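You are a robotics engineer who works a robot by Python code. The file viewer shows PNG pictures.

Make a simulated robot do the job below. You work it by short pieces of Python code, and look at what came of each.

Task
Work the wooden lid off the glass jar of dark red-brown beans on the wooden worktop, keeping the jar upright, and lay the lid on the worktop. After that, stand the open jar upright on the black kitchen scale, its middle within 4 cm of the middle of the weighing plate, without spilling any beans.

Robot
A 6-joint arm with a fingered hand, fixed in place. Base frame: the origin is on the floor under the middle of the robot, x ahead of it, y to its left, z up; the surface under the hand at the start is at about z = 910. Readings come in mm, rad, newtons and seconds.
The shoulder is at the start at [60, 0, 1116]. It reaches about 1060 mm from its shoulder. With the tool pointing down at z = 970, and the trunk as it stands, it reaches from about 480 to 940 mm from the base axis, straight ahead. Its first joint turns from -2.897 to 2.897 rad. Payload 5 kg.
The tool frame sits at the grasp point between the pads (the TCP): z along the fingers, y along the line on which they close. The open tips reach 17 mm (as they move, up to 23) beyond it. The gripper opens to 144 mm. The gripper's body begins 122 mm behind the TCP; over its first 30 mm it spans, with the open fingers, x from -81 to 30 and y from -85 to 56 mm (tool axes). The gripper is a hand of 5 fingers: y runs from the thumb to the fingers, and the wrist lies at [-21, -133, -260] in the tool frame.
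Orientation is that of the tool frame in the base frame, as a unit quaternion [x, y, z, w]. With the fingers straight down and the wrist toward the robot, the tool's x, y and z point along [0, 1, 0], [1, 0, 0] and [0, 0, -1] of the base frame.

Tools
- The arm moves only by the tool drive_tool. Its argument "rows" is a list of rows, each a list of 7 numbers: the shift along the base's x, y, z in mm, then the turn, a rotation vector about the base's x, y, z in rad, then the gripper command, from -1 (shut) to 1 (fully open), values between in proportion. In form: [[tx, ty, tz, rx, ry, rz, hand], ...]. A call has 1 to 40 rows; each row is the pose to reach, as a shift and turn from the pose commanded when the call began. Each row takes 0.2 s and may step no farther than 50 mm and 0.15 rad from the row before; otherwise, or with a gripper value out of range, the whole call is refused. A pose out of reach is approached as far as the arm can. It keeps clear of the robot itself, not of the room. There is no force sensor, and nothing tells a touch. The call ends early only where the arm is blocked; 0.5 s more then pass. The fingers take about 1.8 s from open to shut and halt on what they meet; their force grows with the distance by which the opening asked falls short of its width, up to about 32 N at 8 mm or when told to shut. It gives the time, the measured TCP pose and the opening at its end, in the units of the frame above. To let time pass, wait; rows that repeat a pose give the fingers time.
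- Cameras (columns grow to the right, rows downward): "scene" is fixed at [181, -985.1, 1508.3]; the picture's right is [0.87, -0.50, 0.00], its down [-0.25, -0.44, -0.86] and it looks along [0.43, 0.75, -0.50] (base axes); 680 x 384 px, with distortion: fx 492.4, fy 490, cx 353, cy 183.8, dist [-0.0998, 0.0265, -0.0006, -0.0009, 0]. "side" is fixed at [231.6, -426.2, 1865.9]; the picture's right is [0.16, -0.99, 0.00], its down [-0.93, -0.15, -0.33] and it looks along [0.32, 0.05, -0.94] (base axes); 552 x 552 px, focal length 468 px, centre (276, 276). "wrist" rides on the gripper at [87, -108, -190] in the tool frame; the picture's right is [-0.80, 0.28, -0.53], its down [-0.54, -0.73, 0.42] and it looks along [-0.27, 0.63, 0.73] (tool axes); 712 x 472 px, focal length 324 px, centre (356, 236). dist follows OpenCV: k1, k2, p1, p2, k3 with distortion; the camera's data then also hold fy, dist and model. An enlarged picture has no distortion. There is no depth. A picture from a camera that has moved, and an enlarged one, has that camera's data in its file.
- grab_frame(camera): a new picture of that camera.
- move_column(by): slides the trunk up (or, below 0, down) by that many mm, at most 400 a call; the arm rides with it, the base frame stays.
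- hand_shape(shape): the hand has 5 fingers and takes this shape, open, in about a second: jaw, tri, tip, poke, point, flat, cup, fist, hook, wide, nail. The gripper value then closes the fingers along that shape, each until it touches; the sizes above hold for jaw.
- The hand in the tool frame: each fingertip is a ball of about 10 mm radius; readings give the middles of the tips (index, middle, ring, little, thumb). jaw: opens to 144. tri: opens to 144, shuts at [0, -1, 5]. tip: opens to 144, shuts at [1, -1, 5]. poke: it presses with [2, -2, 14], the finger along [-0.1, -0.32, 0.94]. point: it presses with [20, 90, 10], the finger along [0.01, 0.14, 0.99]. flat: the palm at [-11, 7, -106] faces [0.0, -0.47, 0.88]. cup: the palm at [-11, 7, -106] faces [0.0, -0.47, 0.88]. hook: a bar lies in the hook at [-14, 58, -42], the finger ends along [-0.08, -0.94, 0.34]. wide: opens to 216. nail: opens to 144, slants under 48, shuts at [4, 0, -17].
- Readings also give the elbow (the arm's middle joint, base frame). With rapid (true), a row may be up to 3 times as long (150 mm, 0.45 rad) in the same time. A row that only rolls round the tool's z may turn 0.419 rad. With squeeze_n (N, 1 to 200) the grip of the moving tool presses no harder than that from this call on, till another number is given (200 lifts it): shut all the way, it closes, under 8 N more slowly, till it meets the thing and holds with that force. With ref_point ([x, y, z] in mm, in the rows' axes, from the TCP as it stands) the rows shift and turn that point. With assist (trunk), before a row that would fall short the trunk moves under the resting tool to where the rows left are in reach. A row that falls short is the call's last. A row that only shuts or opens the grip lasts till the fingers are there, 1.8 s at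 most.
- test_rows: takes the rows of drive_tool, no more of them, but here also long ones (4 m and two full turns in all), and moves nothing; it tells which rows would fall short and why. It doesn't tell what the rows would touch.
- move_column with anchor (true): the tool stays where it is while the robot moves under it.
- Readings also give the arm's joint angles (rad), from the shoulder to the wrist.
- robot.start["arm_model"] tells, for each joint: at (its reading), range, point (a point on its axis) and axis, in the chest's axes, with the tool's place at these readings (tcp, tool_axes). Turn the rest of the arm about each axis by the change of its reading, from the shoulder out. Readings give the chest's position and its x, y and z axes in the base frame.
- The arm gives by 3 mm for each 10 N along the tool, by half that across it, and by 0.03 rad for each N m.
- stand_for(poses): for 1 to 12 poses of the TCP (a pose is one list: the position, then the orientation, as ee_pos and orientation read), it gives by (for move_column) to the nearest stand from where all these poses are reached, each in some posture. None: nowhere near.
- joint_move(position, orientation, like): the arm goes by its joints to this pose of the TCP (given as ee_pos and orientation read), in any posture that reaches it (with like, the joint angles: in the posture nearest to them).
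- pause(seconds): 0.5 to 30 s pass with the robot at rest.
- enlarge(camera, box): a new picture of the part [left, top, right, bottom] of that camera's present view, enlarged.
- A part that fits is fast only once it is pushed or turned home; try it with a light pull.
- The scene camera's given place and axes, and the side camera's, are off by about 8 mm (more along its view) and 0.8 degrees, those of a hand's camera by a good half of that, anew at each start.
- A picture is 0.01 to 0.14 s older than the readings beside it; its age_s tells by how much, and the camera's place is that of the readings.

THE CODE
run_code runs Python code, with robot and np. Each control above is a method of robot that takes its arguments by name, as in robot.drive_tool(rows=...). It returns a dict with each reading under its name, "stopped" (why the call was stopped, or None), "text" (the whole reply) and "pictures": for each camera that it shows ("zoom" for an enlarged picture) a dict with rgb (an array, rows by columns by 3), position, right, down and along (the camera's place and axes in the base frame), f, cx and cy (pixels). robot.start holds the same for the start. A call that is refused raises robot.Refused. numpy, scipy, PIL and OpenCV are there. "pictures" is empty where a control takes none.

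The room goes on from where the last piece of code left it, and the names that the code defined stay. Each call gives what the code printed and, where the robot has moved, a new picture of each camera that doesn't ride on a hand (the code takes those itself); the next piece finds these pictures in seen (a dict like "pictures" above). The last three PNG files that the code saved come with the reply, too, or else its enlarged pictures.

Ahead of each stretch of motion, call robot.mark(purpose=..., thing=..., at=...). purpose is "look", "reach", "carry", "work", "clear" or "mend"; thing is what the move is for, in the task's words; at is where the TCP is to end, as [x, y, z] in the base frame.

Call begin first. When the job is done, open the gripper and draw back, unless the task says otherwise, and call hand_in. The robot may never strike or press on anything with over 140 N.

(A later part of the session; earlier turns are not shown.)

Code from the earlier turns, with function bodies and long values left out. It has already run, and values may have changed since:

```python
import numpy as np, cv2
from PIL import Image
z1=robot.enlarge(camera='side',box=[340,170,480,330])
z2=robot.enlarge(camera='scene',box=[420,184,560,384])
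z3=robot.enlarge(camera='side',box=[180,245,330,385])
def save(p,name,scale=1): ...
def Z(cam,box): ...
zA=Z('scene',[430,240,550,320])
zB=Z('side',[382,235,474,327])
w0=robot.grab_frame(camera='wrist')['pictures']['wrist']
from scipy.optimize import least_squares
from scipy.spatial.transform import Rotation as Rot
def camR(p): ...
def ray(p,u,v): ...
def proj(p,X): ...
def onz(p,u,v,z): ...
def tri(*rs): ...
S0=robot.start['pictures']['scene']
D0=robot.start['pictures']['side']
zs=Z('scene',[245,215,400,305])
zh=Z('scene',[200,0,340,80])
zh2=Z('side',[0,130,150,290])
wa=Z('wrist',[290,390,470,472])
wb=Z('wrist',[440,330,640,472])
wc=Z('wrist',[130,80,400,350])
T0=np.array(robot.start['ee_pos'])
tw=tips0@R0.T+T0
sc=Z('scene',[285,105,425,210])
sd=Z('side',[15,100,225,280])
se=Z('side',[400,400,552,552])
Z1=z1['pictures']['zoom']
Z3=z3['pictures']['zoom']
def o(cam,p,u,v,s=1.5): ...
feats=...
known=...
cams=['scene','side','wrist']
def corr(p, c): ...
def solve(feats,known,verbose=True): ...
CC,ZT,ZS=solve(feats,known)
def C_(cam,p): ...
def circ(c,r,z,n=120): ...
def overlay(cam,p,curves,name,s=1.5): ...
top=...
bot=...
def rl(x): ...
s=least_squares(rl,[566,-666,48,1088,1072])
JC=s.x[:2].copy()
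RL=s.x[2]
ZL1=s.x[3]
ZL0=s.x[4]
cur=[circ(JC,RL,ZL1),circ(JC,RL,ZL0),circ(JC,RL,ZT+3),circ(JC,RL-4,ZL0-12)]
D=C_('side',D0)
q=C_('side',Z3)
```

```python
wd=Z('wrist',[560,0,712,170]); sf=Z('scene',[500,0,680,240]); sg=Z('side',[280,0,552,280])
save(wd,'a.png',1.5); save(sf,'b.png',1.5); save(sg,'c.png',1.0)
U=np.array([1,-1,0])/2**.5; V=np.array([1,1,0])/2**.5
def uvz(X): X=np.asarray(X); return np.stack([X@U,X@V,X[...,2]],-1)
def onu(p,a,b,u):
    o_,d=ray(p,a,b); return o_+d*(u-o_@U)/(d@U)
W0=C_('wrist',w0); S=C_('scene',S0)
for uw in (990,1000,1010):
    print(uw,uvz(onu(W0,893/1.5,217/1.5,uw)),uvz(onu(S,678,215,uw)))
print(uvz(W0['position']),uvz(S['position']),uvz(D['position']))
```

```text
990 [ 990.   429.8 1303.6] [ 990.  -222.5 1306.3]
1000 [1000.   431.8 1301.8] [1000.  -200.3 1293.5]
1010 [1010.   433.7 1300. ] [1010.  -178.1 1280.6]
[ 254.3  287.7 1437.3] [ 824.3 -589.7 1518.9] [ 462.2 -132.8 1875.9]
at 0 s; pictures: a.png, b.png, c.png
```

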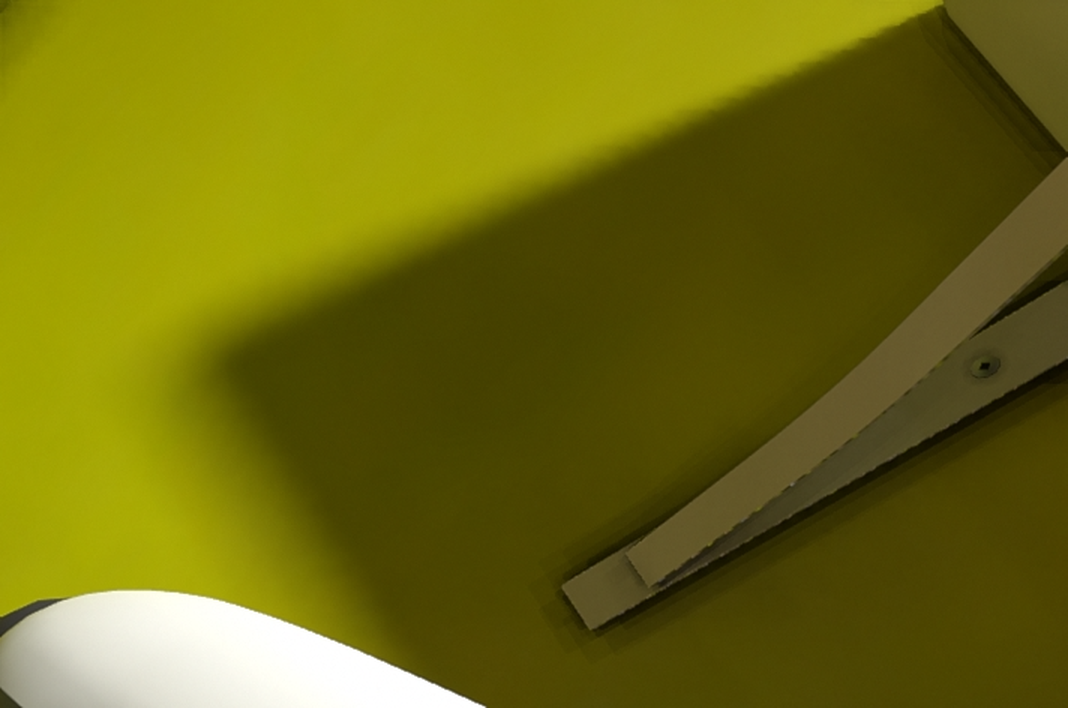

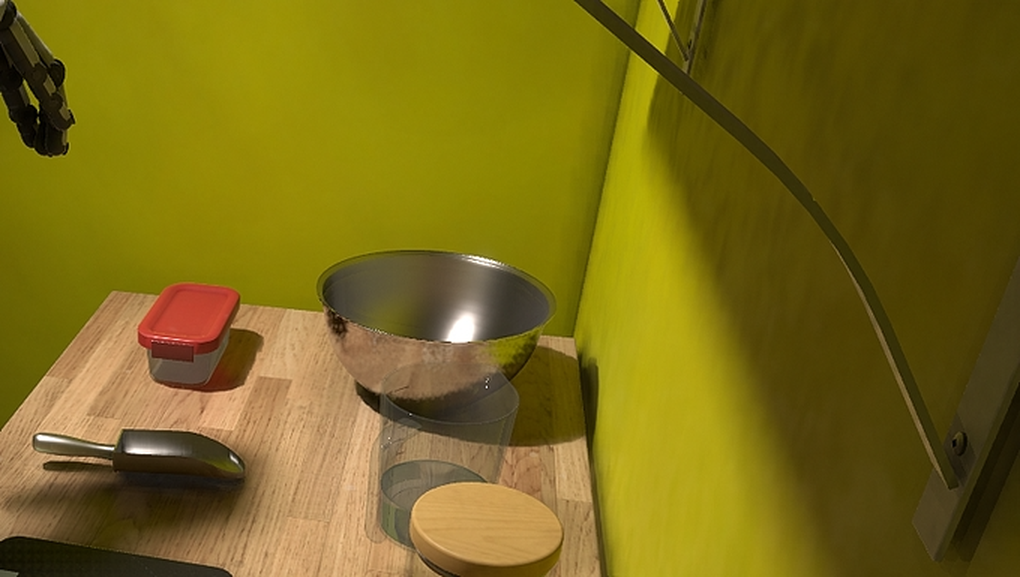

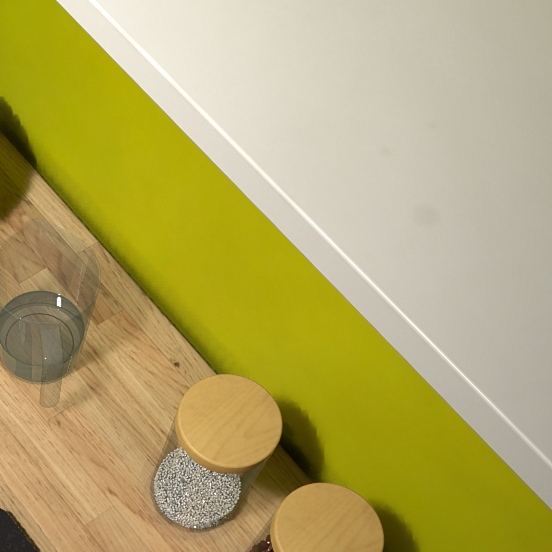

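```python
q=C_('wrist',wd)
print('shelf underside at wall',uvz(onu(q,944/1.5,8/1.5,992)),uvz(onu(q,1066/1.5,152/1.5,992)))
zsh=onu(q,944/1.5,8/1.5,992)[2]
print('shelf front',uvz(onz(C_('side',sg),300,258,zsh)))
q=C_('scene',sf); b0=onu(q,930/1.5,545/1.5,990); print('bracket foot',uvz(b0))
for a,b in [(950,480),(865,290),(810,205),(720,115),(590,5)]:
    o_,d=ray(q,a/1.5,b/1.5); print(uvz(o_+d*(b0@V-o_@V)/(d@V)))
print('jar',uvz(np.r_[JC,ZL1]))
def Ryaw(deg): return Rot.from_euler('z',deg,degrees=True)*Rot.from_quat([2**-.5,2**-.5,0,0])
SC=np.array([473.,-334.])
LP=np.array([415.,-570.])
for yaw in (-45,-55):
    qq=list(Ryaw(yaw).as_quat())
    print(robot.stand_for(poses=[[*JC,1092]+qq,[*JC,1130]+qq,[*JC,1045]+qq,[*LP,938]+qq,[*SC,1065]+qq])['text'])
    rows=[]
    for P in ([*JC,1140],[*JC,1092],[*JC,1130],[*LP,1100],[*LP,938],[*LP,1120],[*JC,1120],[*JC,1045],[*JC,1090],[*SC,1090],[*SC,1063],[*SC,1150]):
        rows.append([*(np.array(P)-T0),0,0,np.radians(yaw),1])
    print(robot.test_rows(rows=rows)['text'])
```

```text
shelf underside at wall [ 992.   552.1 1488.7] [ 992.   481.6 1488.3]
shelf front [ 750.5   16.1 1488.7]
bracket foot [ 990.  -230.2 1300.4]
[ 988.  -230.2 1325.6]
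[ 946.2 -230.2 1386.7]
[ 924.6 -230.2 1411.3]
[ 894.4 -230.2 1435.8]
[ 853.4 -230.2 1464.5]
jar [ 870.5  -70.  1089.6]
by: None
every row is in reach
fingertips at the last pose, as now bent (base frame): [[536.0, -385.0, 1145.0], [519.0, -403.0, 1144.0], [503.0, -420.0, 1150.0], [486.0, -434.0, 1176.0], [414.0, -275.0, 1147.0]]
by: None
every row is in reach
fingertips at the last pose, as now bent (base frame): [[526.0, -395.0, 1145.0], [506.0, -410.0, 1144.0], [488.0, -424.0, 1150.0], [468.0, -434.0, 1176.0], [425.0, -266.0, 1147.0]]
at 0 s; pictures: scene, side
```

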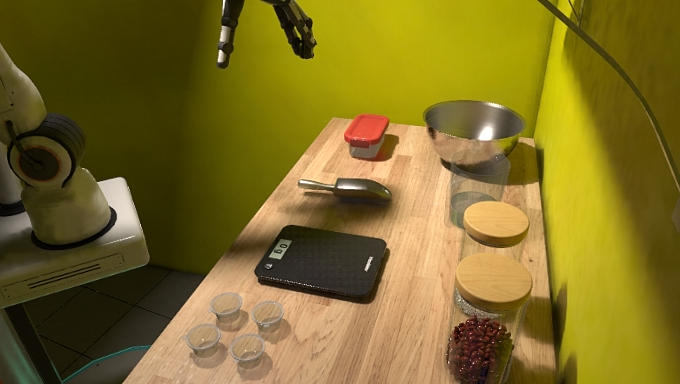

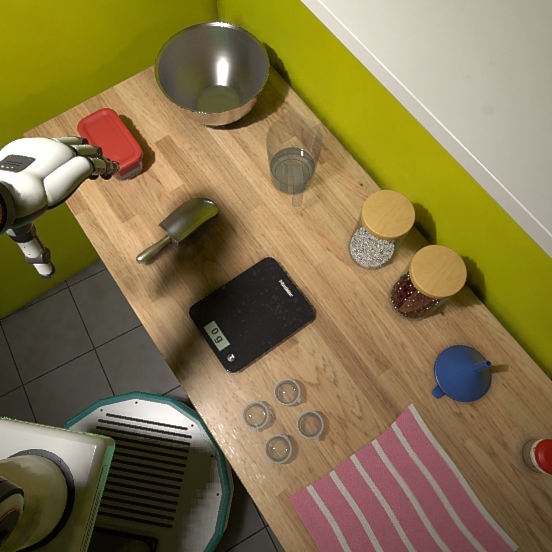

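```python
from scipy.interpolate import CubicSpline, PchipInterpolator
cmdP=T0.astype(float).copy(); cmdR=Ryaw(0)
def G(op): return float(np.clip(op/72-1,-1,1))
cmdG=1.0
def show(r):
    global last; last=r
    Rm=Rot.from_quat(r['orientation']); P=np.array(r['ee_pos'])
    print('t',r['clock'],'pos',P,'err',P-cmdP,'rot err mrad',(Rm*cmdR.inv()).as_rotvec()*1000,'open',r['opening'],'stopped',r['stopped'])
    print(' tips',np.array(r['fingertips']).tolist()); print(' elbow',r['elbow'],'chest',r['chest position'])
def drive(poses,**kw):
    global cmdP,cmdR,cmdG
    rows=[[*map(float,np.array(P)-cmdP),*map(float,(R*cmdR.inv()).as_rotvec()),float(g)] for P,R,g in poses]
    r=robot.drive_tool(rows=rows,**kw)
    cmdP=np.array(poses[-1][0],float); cmdR=poses[-1][1]; cmdG=poses[-1][2]
    show(r)
    if r['stopped']: print(r['text'])
    return r
def path(pts,n,R1=None,g1=None,rspan=(0,1),gspan=(0,1)):
    pts=np.vstack([cmdP]+[np.array(p,float) for p in pts])
    s=np.r_[0,np.cumsum(np.linalg.norm(np.diff(pts,axis=0),axis=1))]; s/=s[-1]
    f=PchipInterpolator(s,pts); R1=cmdR if R1 is None else R1; g1=cmdG if g1 is None else g1
    rv=(R1*cmdR.inv()).as_rotvec(); out=[]
    for i in range(1,n+1):
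        t=i/n; e=0.5-0.5*np.cos(np.pi*t)
        a=np.clip((e-rspan[0])/(rspan[1]-rspan[0]),0,1); b=np.clip((e-gspan[0])/(gspan[1]-gspan[0]),0,1)
        out.append((f(e),Rot.from_rotvec(rv*a)*cmdR,cmdG+(g1-cmdG)*b))
    return out
def tipsw(r):
    return np.array(r['fingertips'])@Rot.from_quat(r['orientation']).as_matrix().T+np.array(r['ee_pos'])
RG=Ryaw(-45)
GP=JC+2*V[:2]
robot.mark(purpose='reach',thing='wooden lid of the bean jar',at=[float(GP[0]),float(GP[1]),1093.])
r=robot.hand_shape(shape='tri'); show(r)
pp=path([[500,-330,1200],[525,-560,1150],[*GP,1132]],24,RG,G(122),rspan=(0,0.85))
print(max(np.linalg.norm(np.diff([p[0] for p in pp],axis=0),axis=1)))
r=drive(pp); print(tipsw(r)); print(r['joint angles'])
h1=Z('scene',[410,170,570,330]); h2=Z('side',[340,190,490,340]); h3=robot.grab_frame(camera='wrist')['pictures']['wrist']; r_h=r
cur=[circ(JC,RL,ZL1),circ(JC,RL,ZL0),tipsw(r)]
overlay('scene',h1,cur,'a.png');overlay('side',h2,cur,'b.png');overlay('wrist',h3,cur,'c.png')
```

```text
t 0.9 pos [ 489.   -64.4 1248. ] err [-0.2 -0.1  0.2] rot err mrad [ 0.   0.  -1.4] open 143.1 stopped None
 tips [[12.1, 80.9, 4.8], [-12.3, 82.4, 6.5], [-36.1, -10.7, -70.9], [-52.0, -12.3, -82.0], [-0.3, -82.9, 2.0]]
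 elbow [-37.3, 28.7, 1461.2] chest [0.0, 0.5, 1115.9]
40.876277877292885
t 6.8 pos [ 567.  -662.  1133.4] err [-0.5  1.6  1.4] rot err mrad [2.9 3.4 2.3] open 122.7 stopped None
 tips [[12.3, 70.8, 6.1], [-12.7, 70.2, 5.2], [-35.6, -9.3, -78.1], [-51.1, -11.9, -88.2], [-0.6, -72.6, 4.2]]
 elbow [228.7, -250.8, 1301.8] chest [1.2, -1.9, 1116.6]
[[ 625.8 -703.2 1127. ]
 [ 607.8 -720.5 1127.9]
 [ 535.6 -680.9 1211.6]
 [ 522.8 -690.1 1221.7]
 [ 515.1 -611.2 1129.5]]
[0.972, 0.916, 0.0, 0.52, -0.222, 1.265, -0.565]
at 7 s; pictures: scene, side, a.png, b.png, c.png
```

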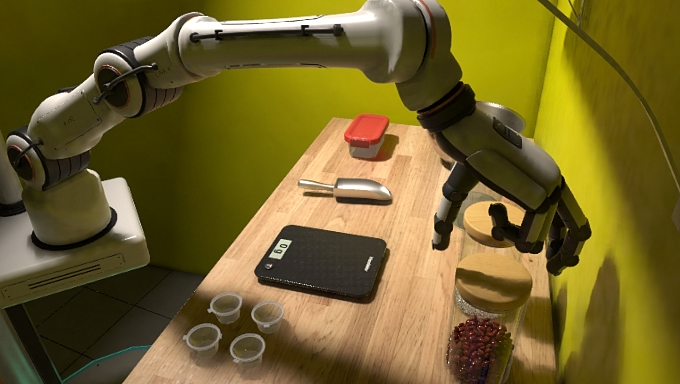

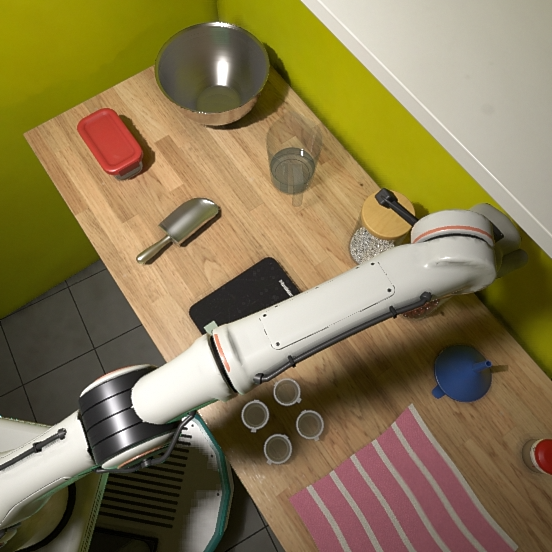

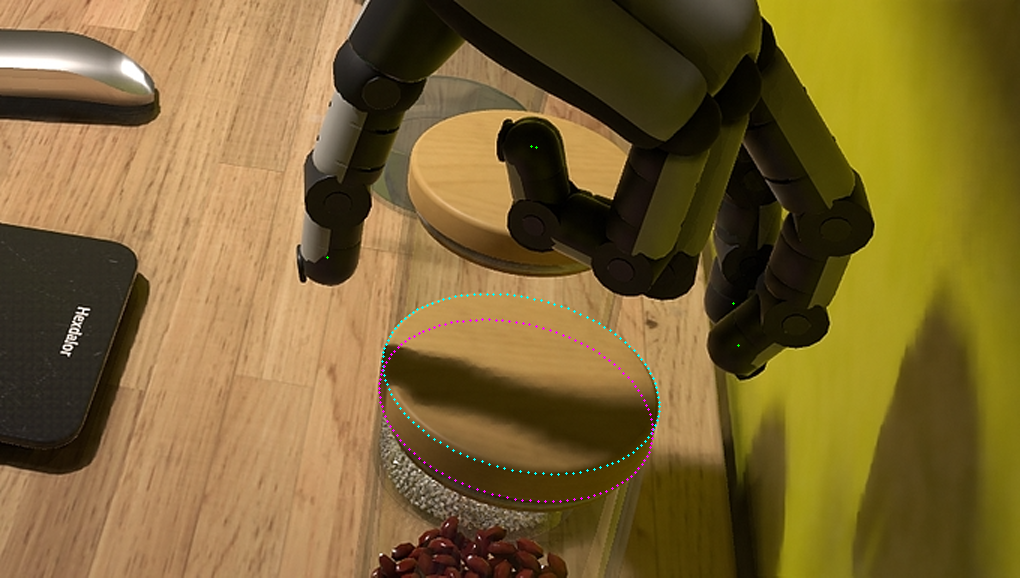

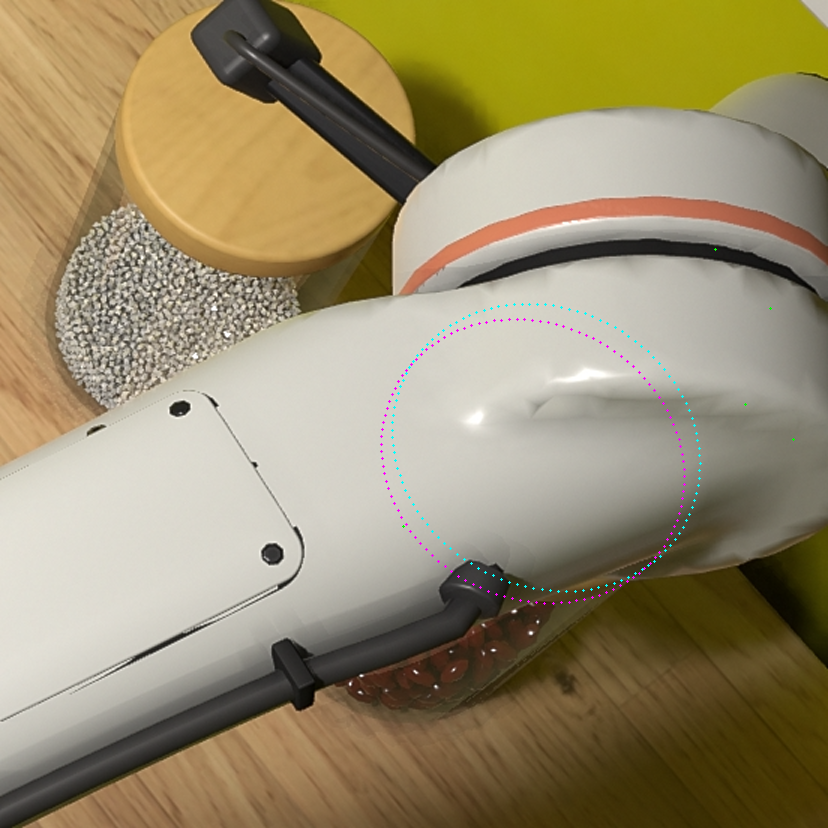

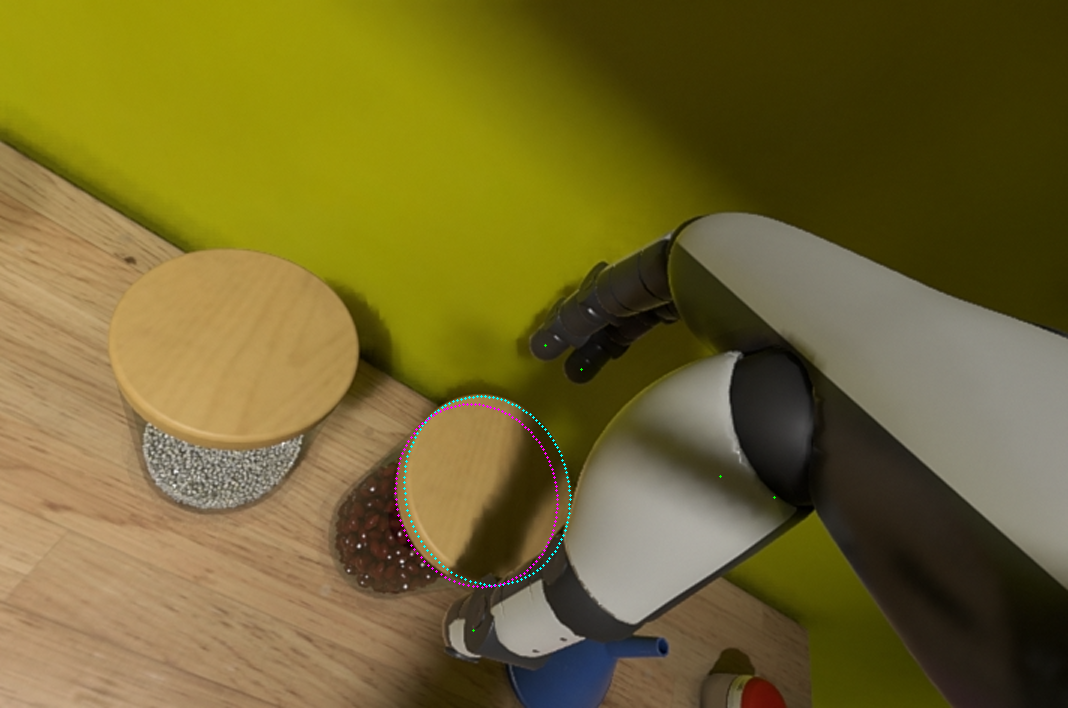

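```python
robot.mark(purpose='reach',thing='wooden lid of the bean jar',at=[566.,-665.,1088.5])
Pg=np.array([566.3,-666.2,1087.6])
pp=path([Pg],7,RG,G(110),gspan=(0.4,1))
r=drive(pp); print(tipsw(r)); r_pre=r
ref_s=Z('scene',[430,230,570,384]); ref_w=robot.grab_frame(camera='wrist')['pictures']['wrist']; ref_d=Z('side',[380,265,470,335])
tz=tipsw(r)[[0,1,4],2]
if np.all(abs(tz-1083)<2.5):
    r=drive([(Pg,RG,G(100)),(Pg,RG,G(90)),(Pg,RG,-1)],squeeze_n=32); print(tipsw(r)); r_grip=r
g1=Z('scene',[420,220,570,320]); g2=Z('wrist',[200,200,440,440])
cur=[circ(JC,RL,ZL1),circ(JC,RL,ZL0),tipsw(r)]
overlay('scene',g1,cur,'a.png');overlay('wrist',g2,cur,'b.png')
```

```text
t 8.7 pos [ 565.7 -666.  1088.9] err [-0.6  0.2  1.3] rot err mrad [2.9 3.4 2.3] open 109.4 stopped None
 tips [[12.2, 64.7, 5.9], [-12.8, 65.1, 4.8], [-35.6, -9.3, -78.1], [-52.2, -10.5, -88.2], [0.1, -66.4, 4.4]]
 elbow [226.5, -243.7, 1313.2] chest [1.2, -1.9, 1116.6]
[[ 620.1 -703.  1082.7]
 [ 602.8 -721.  1083.8]
 [ 534.3 -684.9 1167.1]
 [ 521.7 -695.8 1177.2]
 [ 518.7 -619.1 1084.8]]
t 10.2 pos [ 565.3 -665.7 1089.1] err [-1.   0.5  1.5] rot err mrad [2.9 3.4 2.3] open 93.2 stopped None
 tips [[12.3, 56.8, 5.9], [-13.2, 57.3, 4.5], [-36.4, -9.2, -90.9], [-52.2, -7.7, -97.3], [-0.1, -55.2, 4.5]]
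 elbow [226.5, -243.7, 1313.2] chest [1.1, -1.8, 1116.6]
[[ 614.2 -697.  1082.9]
 [ 596.6 -715.5 1084.3]
 [ 533.4 -685.3 1180.1]
 [ 523.3 -697.5 1186.4]
 [ 526.1 -626.8 1084.8]]
at 10 s; pictures: scene, side, a.png, b.png
```

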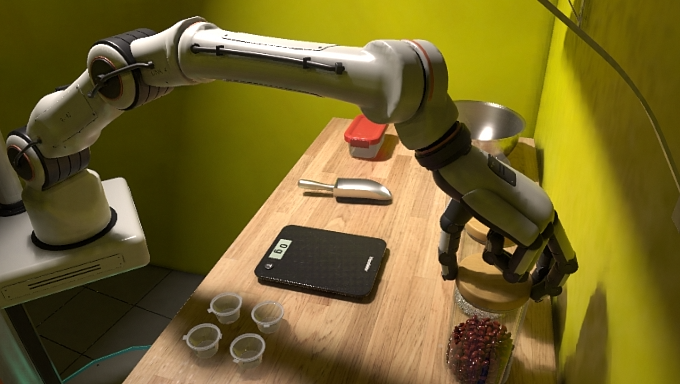

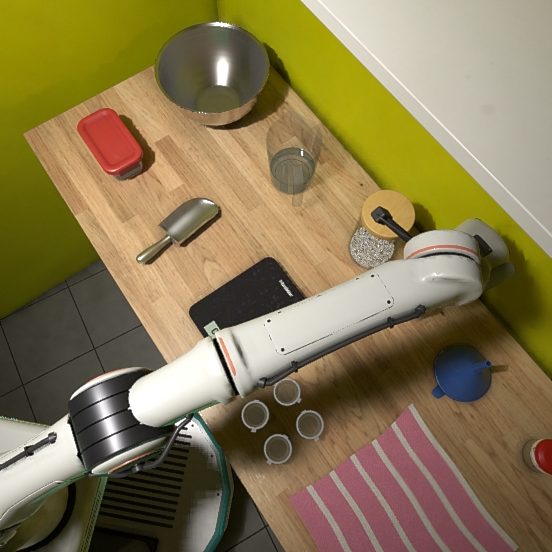

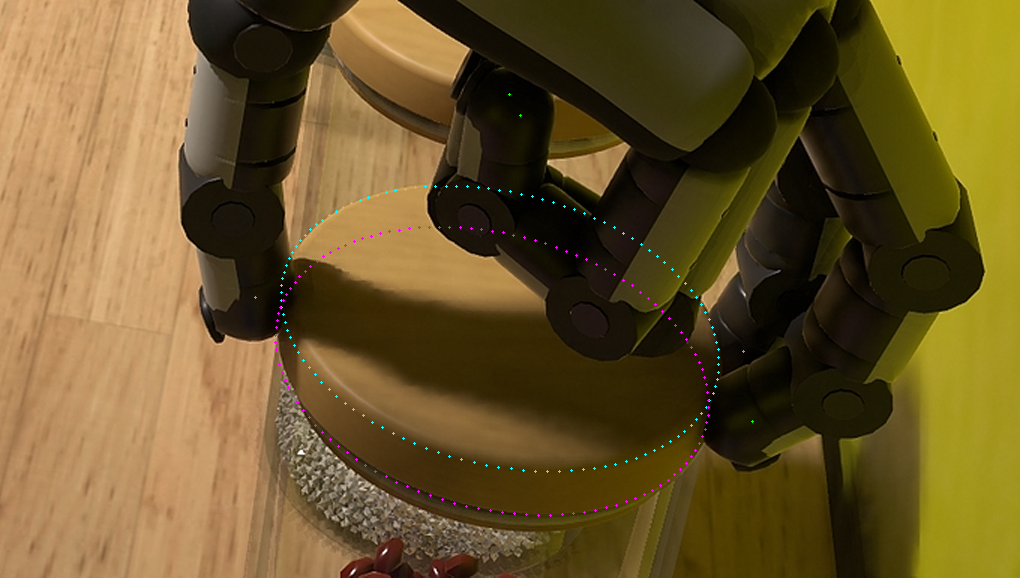

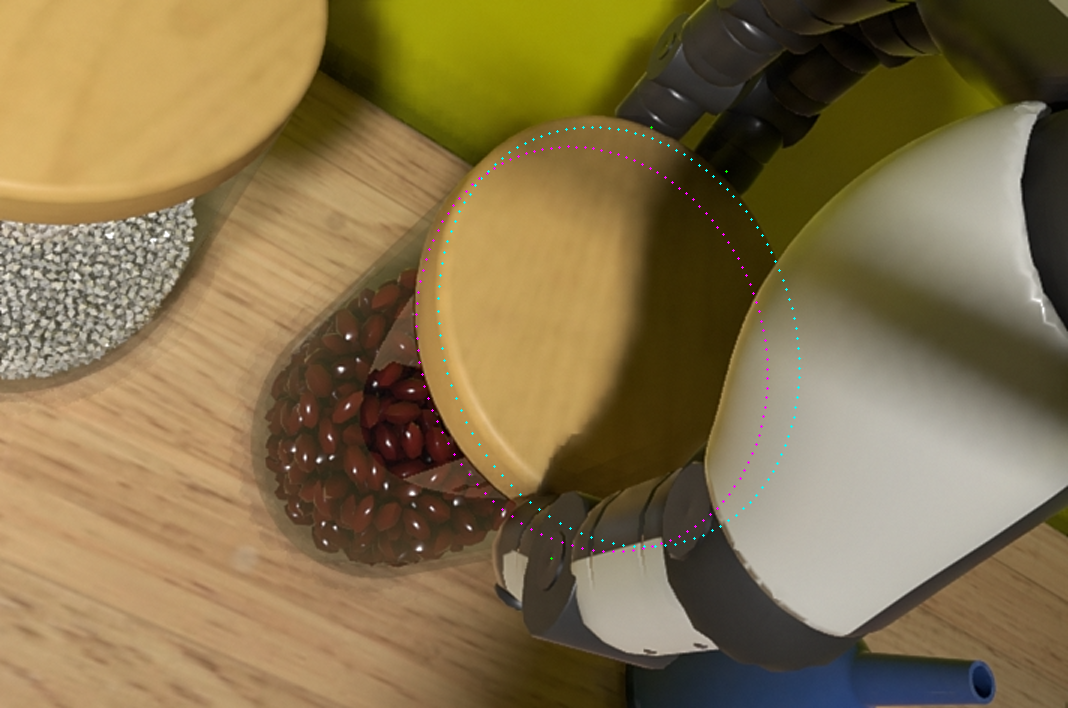

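```python
robot.mark(purpose='work',thing='wooden lid of the bean jar',at=[566.,-665.,1110.])
base_s=Z('scene',[430,290,550,384]); base_d=Z('side',[380,265,470,335])
def tilt(th,dz,piv):
    Rr=Rot.from_rotvec(-V*th); return (piv+Rr.apply(Pg-piv)+[0,0,dz],Rr*RG,-1)
piv=np.r_[JC-49*U[:2],1076]
r=drive([tilt(0.05*k/5,2.0*k/5,piv) for k in range(1,6)]); print(tipsw(r))
a1=Z('scene',[420,220,570,320]); a2=Z('wrist',[200,200,440,440]); a3=Z('scene',[430,290,550,384]); a4=Z('side',[380,265,470,335])
def flow(p,q,box):
    l,t,rr,b=box; A=cv2.cvtColor(p['rgb'],cv2.COLOR_RGB2GRAY).astype(np.float32); B=cv2.cvtColor(q['rgb'],cv2.COLOR_RGB2GRAY).astype(np.float32)
    m=cv2.matchTemplate(B,A[t:b,l:rr],cv2.TM_CCOEFF_NORMED); _,v,_,loc=cv2.minMaxLoc(m); return loc[0]-l,loc[1]-t,round(v,2)
print('beans shift px',flow(base_s,a3,(220,200,380,340)),'mm/px',780/a3['f'])
cur=[circ(JC,RL,ZL1),circ(JC,RL,ZL0),tipsw(r)]
overlay('scene',a1,cur,'a.png');overlay('wrist',a2,[circ(JC,RL,ZT+3)],'b.png')
Image.fromarray(np.vstack([base_s['rgb'],a3['rgb']])).save('c.png')
```

```text
t 11.8 pos [ 565.  -665.5 1091.6] err [-0.8  0.2 -0.5] rot err mrad [2.3 0.  1.3] open 93.3 stopped None
 tips [[13.4, 58.2, 6.2], [-12.7, 57.0, 5.1], [-35.5, -7.1, -93.4], [-51.9, -7.5, -100.5], [-0.1, -55.2, 4.5]]
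 elbow [216.8, -231.2, 1332.7] chest [1.3, -1.9, 1116.5]
[[ 615.8 -697.3 1088.2]
 [ 596.5 -714.9 1089.2]
 [ 531.6 -682.5 1184.5]
 [ 519.5 -693.6 1191.5]
 [ 526.1 -626.8 1084.4]]
beans shift px (0, 0, 0.89) mm/px 0.41414463204842306
at 12 s; pictures: scene, side, a.png, b.png, c.png
```

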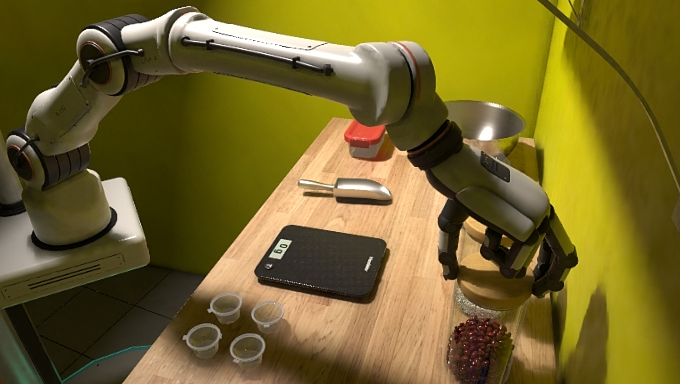

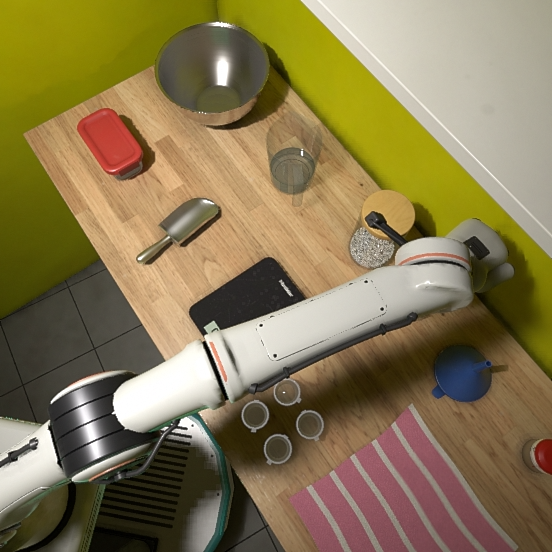

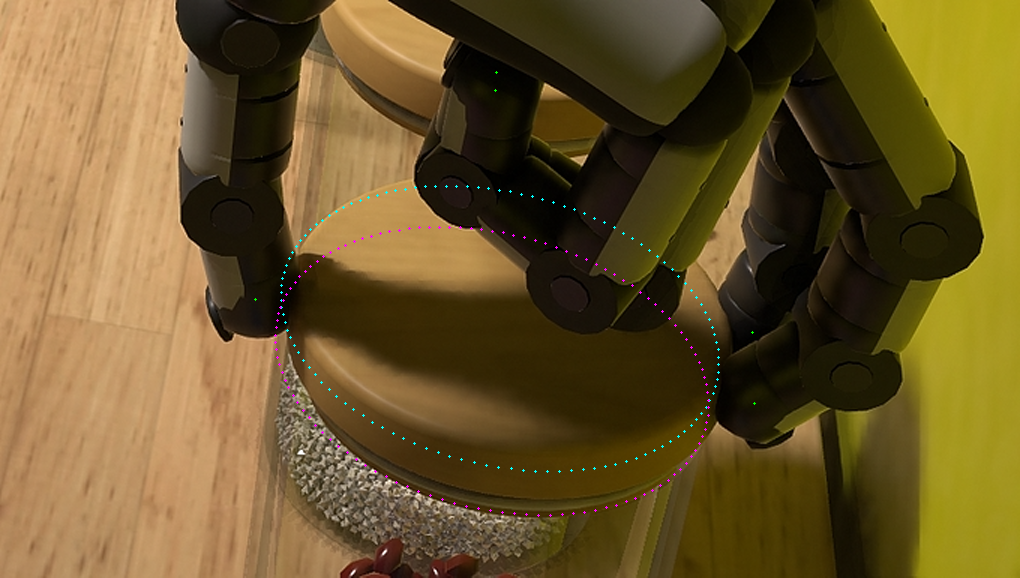

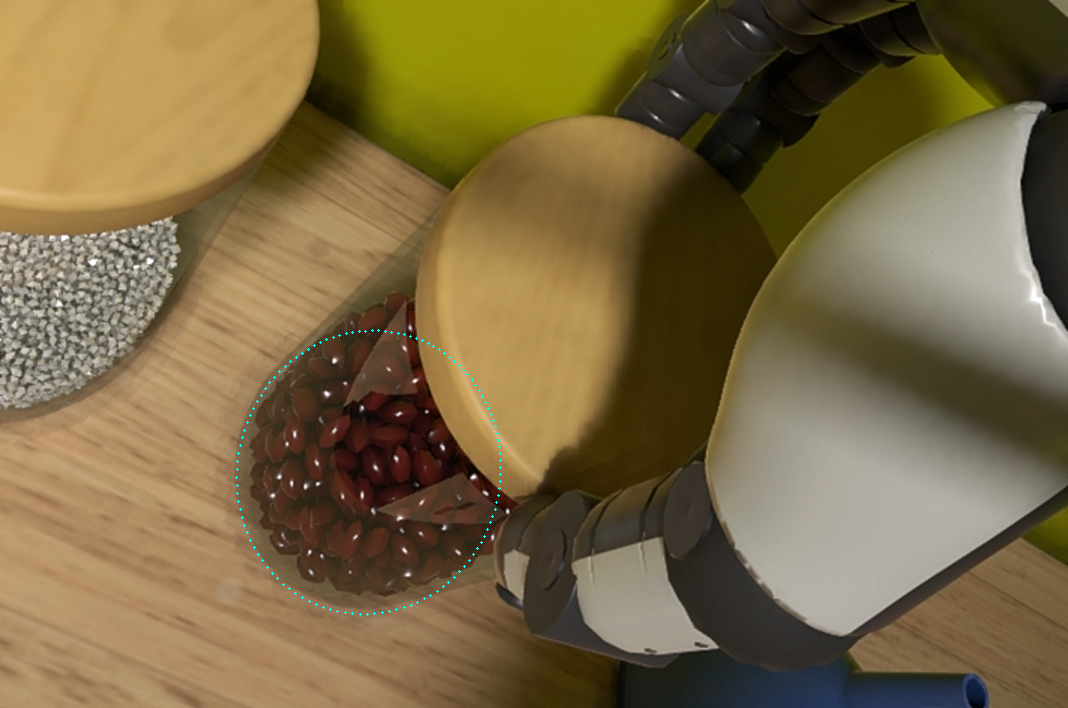

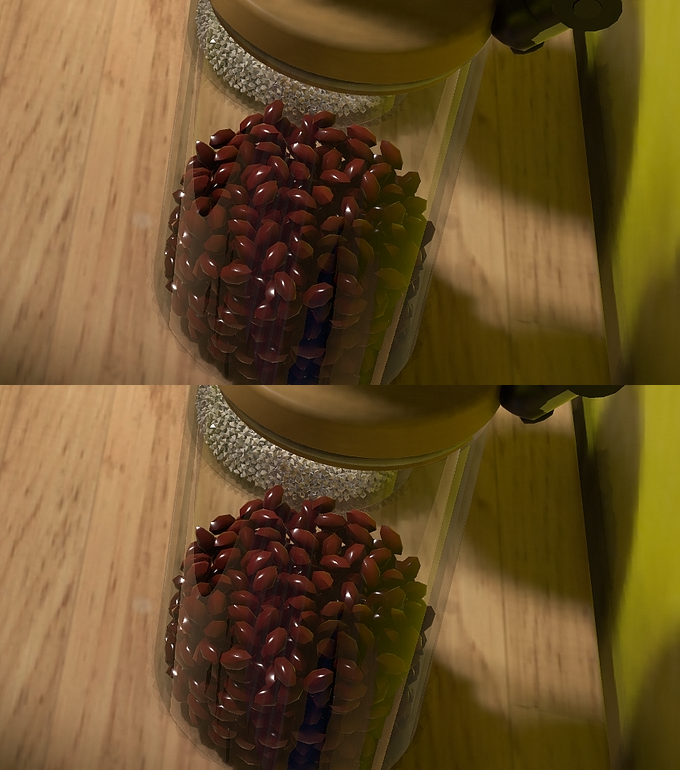

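```python
seq=[tilt(0.04,4,piv),tilt(0.025,6.5,piv),tilt(0.01,9,piv),tilt(0,11.5,piv),tilt(0,14,piv),tilt(0,16.5,piv)]
r=drive(seq); print(tipsw(r))
a1=Z('scene',[420,220,570,320]); a2=Z('wrist',[200,200,440,440]); a3=Z('scene',[430,290,550,384])
print('beans shift px',flow(base_s,a3,(220,200,380,340)))
overlay('scene',a1,[circ(JC,RL,ZL0)],'a.png');overlay('wrist',a2,[circ(JC,RL,ZT+3)],'b.png')
Image.fromarray(np.vstack([base_s['rgb'],a3['rgb']])).save('c.png')
```

```text
t 13.5 pos [ 567.4 -666.9 1104.4] err [ 1.1 -0.7  0.3] rot err mrad [-2.6  1.1  0.5] open 90.6 stopped None
 tips [[11.7, 58.9, 6.8], [-12.7, 57.0, 5.1], [-35.3, -6.3, -93.1], [-51.9, -7.5, -100.5], [0.9, -55.8, 5.4]]
 elbow [226.8, -248.0, 1309.7] chest [1.2, -1.9, 1116.5]
[[ 617.3 -700.3 1097.6]
 [ 598.7 -716.2 1099.4]
 [ 538.1 -687.2 1197.6]
 [ 525.5 -698.1 1205. ]
 [ 528.6 -626.8 1098.9]]
beans shift px (0, 0, 0.87)
at 13 s; pictures: scene, side, a.png, b.png, c.png
```

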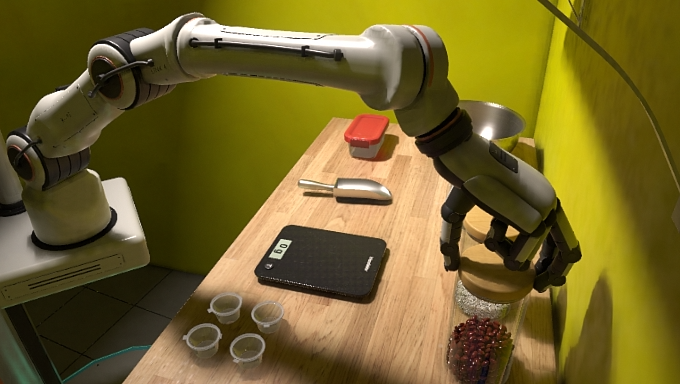

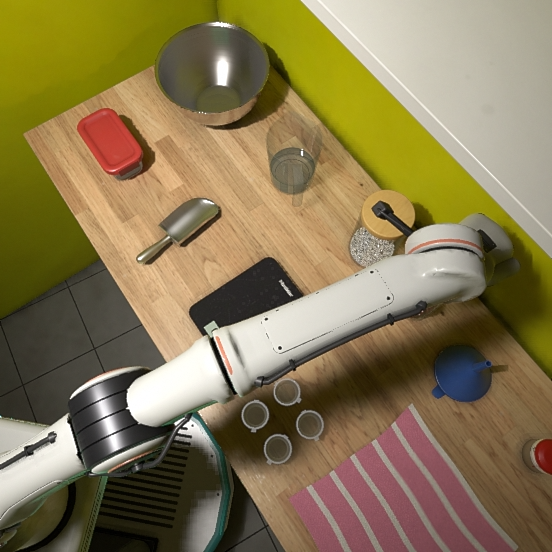

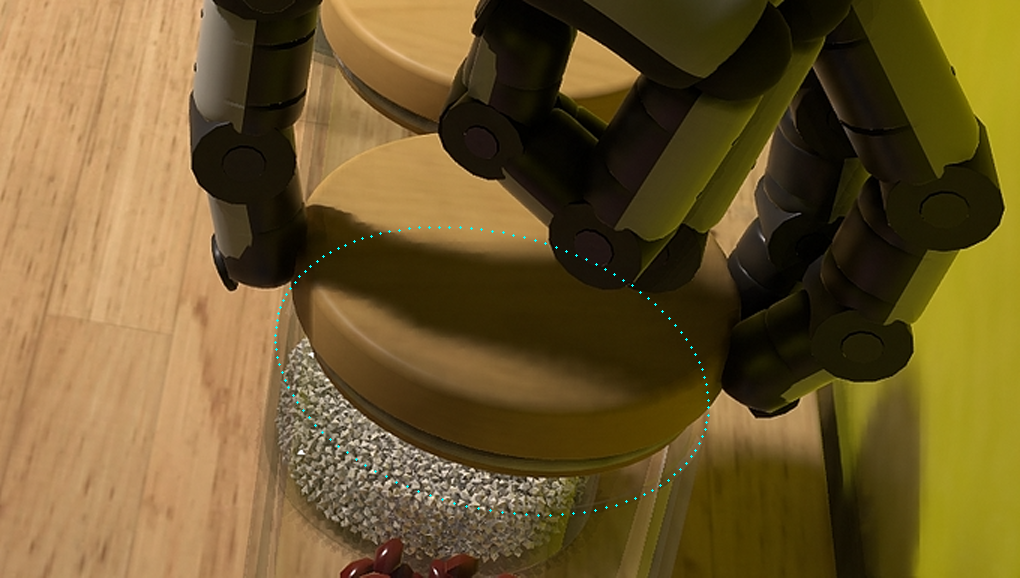

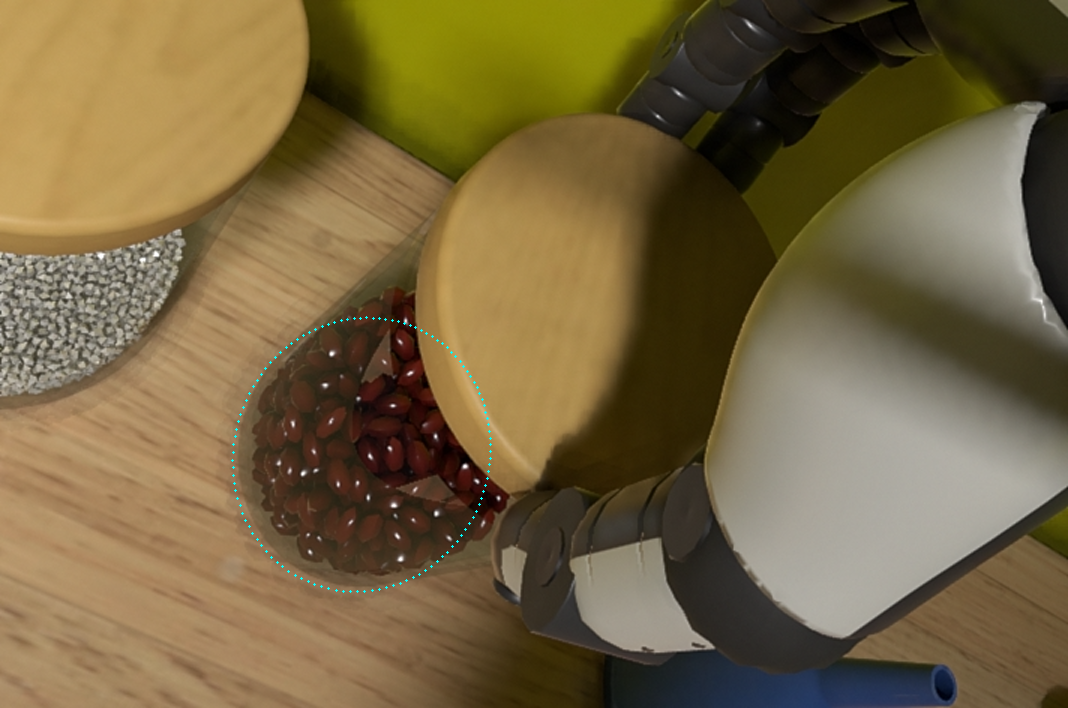

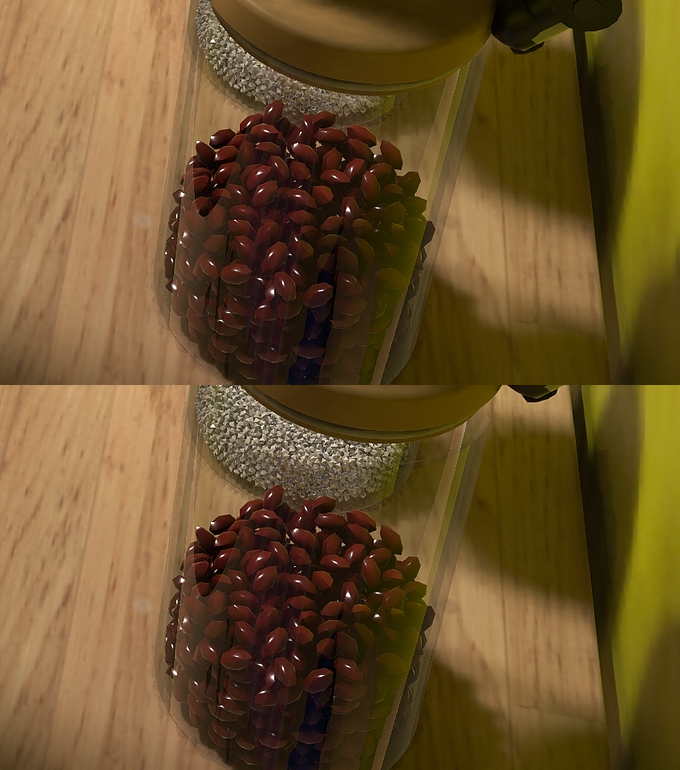

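```python
pl=[o('scene',zA,*x) for x in [(300,404),(350,447),(400,477),(500,512),(590,522),(660,515),(700,502)]]+[o('wrist',wb,*x) for x in [(700,520),(688,560),(686,600),(692,650),(707,700)]]
s=least_squares(lambda x:[np.linalg.norm(onz(C_(c,p),u,v,x[1])[:2]-JC)-x[0] for c,p,u,v in pl],[45,1066]); print('plug',s.x,s.fun)
def W(u,v,z): return U*u+V*v+[0,0,z]
LPu,LPv=680,-115
robot.mark(purpose='carry',thing='wooden lid',at=[float(a) for a in W(LPu,LPv,935)])
pp=path([W(862,-71,1126),W(810,-80,1132),W(735,-98,1122),W(690,-111,1070),W(LPu,LPv,1000),W(LPu,LPv,941)],22)
print(np.array([uvz(p[0]) for p in pp]))
r=drive(pp); print(tipsw(r))
a1=Z('scene',[290,290,450,384]); a2=Z('wrist',[200,200,440,440])
P=np.array(r['ee_pos'])
overlay('scene',a1,[circ(P,RL,P[2]-12.6),circ(P,s.x[0],ZT)],'a.png');overlay('wrist',a2,[circ(P,RL,P[2]-12.6)],'b.png')
```

```text
plug [  45.5 1067.3] [ 0.7 -0.4 -0.8 -0.9 -0.2  0.8  1.3 -1.  -1.4 -0.4  1.   1.2]
[[ 871.1  -70.6 1106.2]
 [ 869.5  -70.5 1112.6]
 [ 865.9  -70.7 1121.7]
 [ 859.4  -71.2 1126.9]
 [ 846.4  -73.1 1129.6]
 [ 826.9  -76.7 1131.5]
 [ 805.6  -80.9 1132. ]
 [ 783.   -85.9 1130.6]
 [ 759.2  -91.7 1127.4]
 [ 737.1  -97.4 1122.6]
 [ 717.2 -102.9 1111.2]
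 [ 699.4 -108.  1090.1]
 [ 689.4 -111.2 1067.9]
 [ 684.5 -113.2 1045.6]
 [ 681.3 -114.5 1022.9]
 [ 680.  -115.  1002.2]
 [ 680.  -115.   984.4]
 [ 680.  -115.   969.2]
 [ 680.  -115.   957.1]
 [ 680.  -115.   948.2]
 [ 680.  -115.   942.8]
 [ 680.  -115.   941. ]]
t 18.1 pos [ 397.1 -560.7  941.4] err [-2.4  1.4  0.4] rot err mrad [1.8 0.8 0.5] open 91.5 stopped None
 tips [[13.8, 58.3, 6.6], [-12.7, 57.0, 5.1], [-35.3, -6.3, -93.1], [-51.9, -7.5, -100.5], [-0.7, -53.4, 5.3]]
 elbow [138.3, -165.6, 1421.6] chest [-1.2, -1.0, 1114.8]
[[ 448.1 -592.1  934.7]
 [ 428.4 -610.   936.2]
 [ 367.8 -581.4 1034.5]
 [ 355.2 -592.3 1041.9]
 [ 358.8 -523.4  936.2]]
at 18 s; pictures: scene, side, a.png, b.png
```

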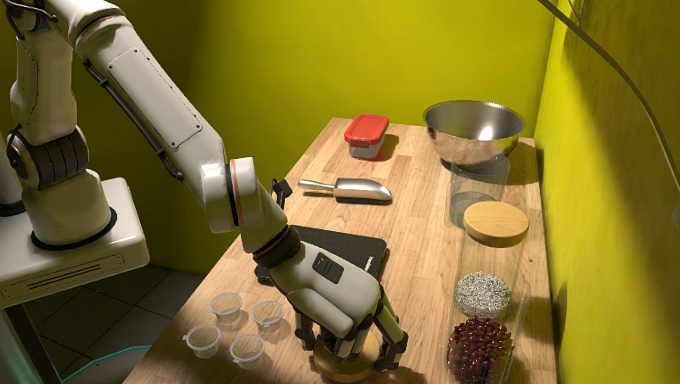

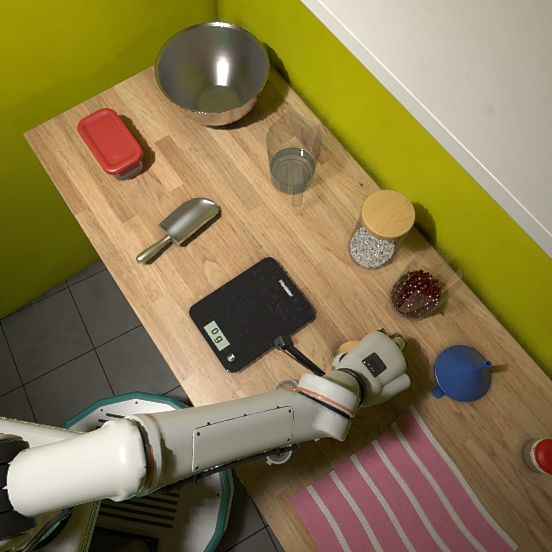

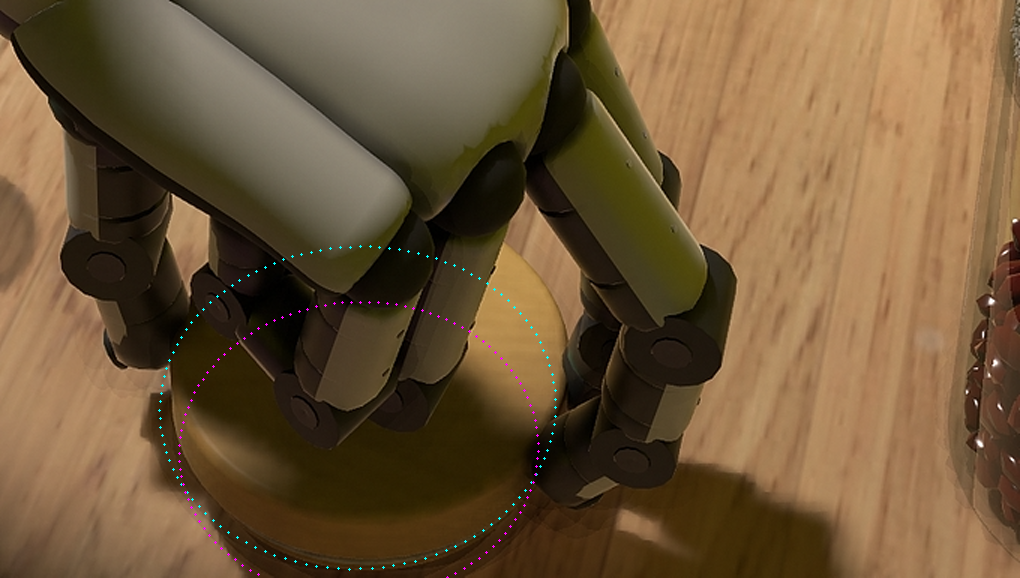

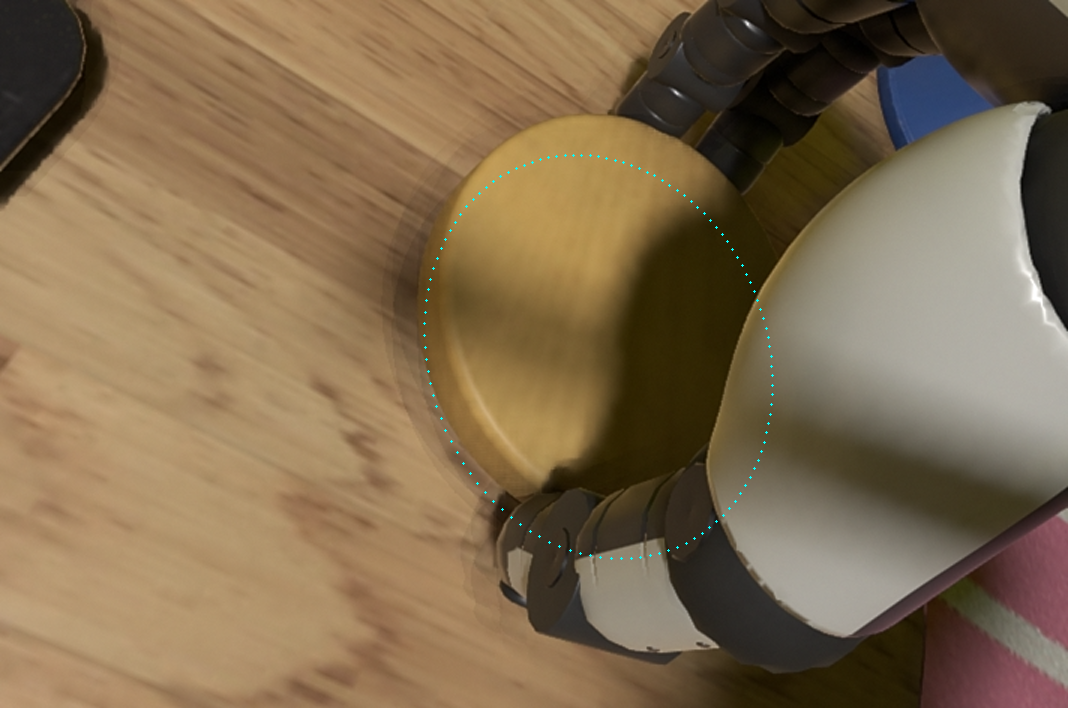

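```python
r=drive([(W(LPu,LPv,z),RG,-1) for z in (938,935.5,933.3)])
ez=r['ee_pos'][2]-933.3
robot.mark(purpose='clear',thing='wooden lid',at=[float(a) for a in W(LPu,LPv,1000)])
if ez>0.7:
    r=drive([(cmdP,RG,G(116))])
a1=Z('scene',[290,290,450,384]); save(a1,'a.png',1.5)
# curled knuckles in the tool frame, from the hover picture
q=C_('scene',h1); Rm=Rot.from_quat(r_h['orientation']).as_matrix(); P=np.array(r_h['ee_pos'])
for (a,b),xt in [((620,270),-55),((670,270),-37),((533,225),-53)]:
    o_,d=ray(q,a/1.5,b/1.5); ot=Rm.T@(o_-P); dt=Rm.T@d; print('knuckle',ot+dt*(xt-ot[0])/dt[0])
j1=Z('side',[382,235,474,327]); j2=Z('scene',[430,240,550,384])
cur=[circ(JC,49,ZL0),circ(JC,49,ZT+3)]
overlay('side',j1,cur,'b.png');overlay('scene',j2,cur,'c.png',2)
```

```text
t 18.9 pos [ 399.5 -563.   935.2] err [-0.  -0.9  1.9] rot err mrad [1.1 2.6 0.5] open 91.5 stopped None
 tips [[13.8, 58.3, 6.6], [-12.7, 57.0, 5.1], [-35.3, -6.3, -93.1], [-51.9, -7.5, -100.5], [-0.7, -53.4, 5.3]]
 elbow [140.4, -168.7, 1417.8] chest [-1.2, -1.1, 1114.8]
t 20.4 pos [ 399.5 -562.6  935. ] err [-0.  -0.5  1.7] rot err mrad [1.8 0.8 0.5] open 119.8 stopped None
 tips [[13.3, 66.7, 5.9], [-13.7, 67.9, 5.6], [-34.5, -9.2, -82.4], [-52.6, -10.3, -89.9], [-0.5, -69.6, 4.3]]
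 elbow [140.4, -168.7, 1417.8] chest [-1.2, -1.0, 1114.9]
knuckle [-55.   21.  -49.1]
knuckle [-37.   38.7 -39.2]
knuckle [-53.   -7.2 -59.9]
at 20 s; pictures: scene, side, a.png, b.png, c.png
```

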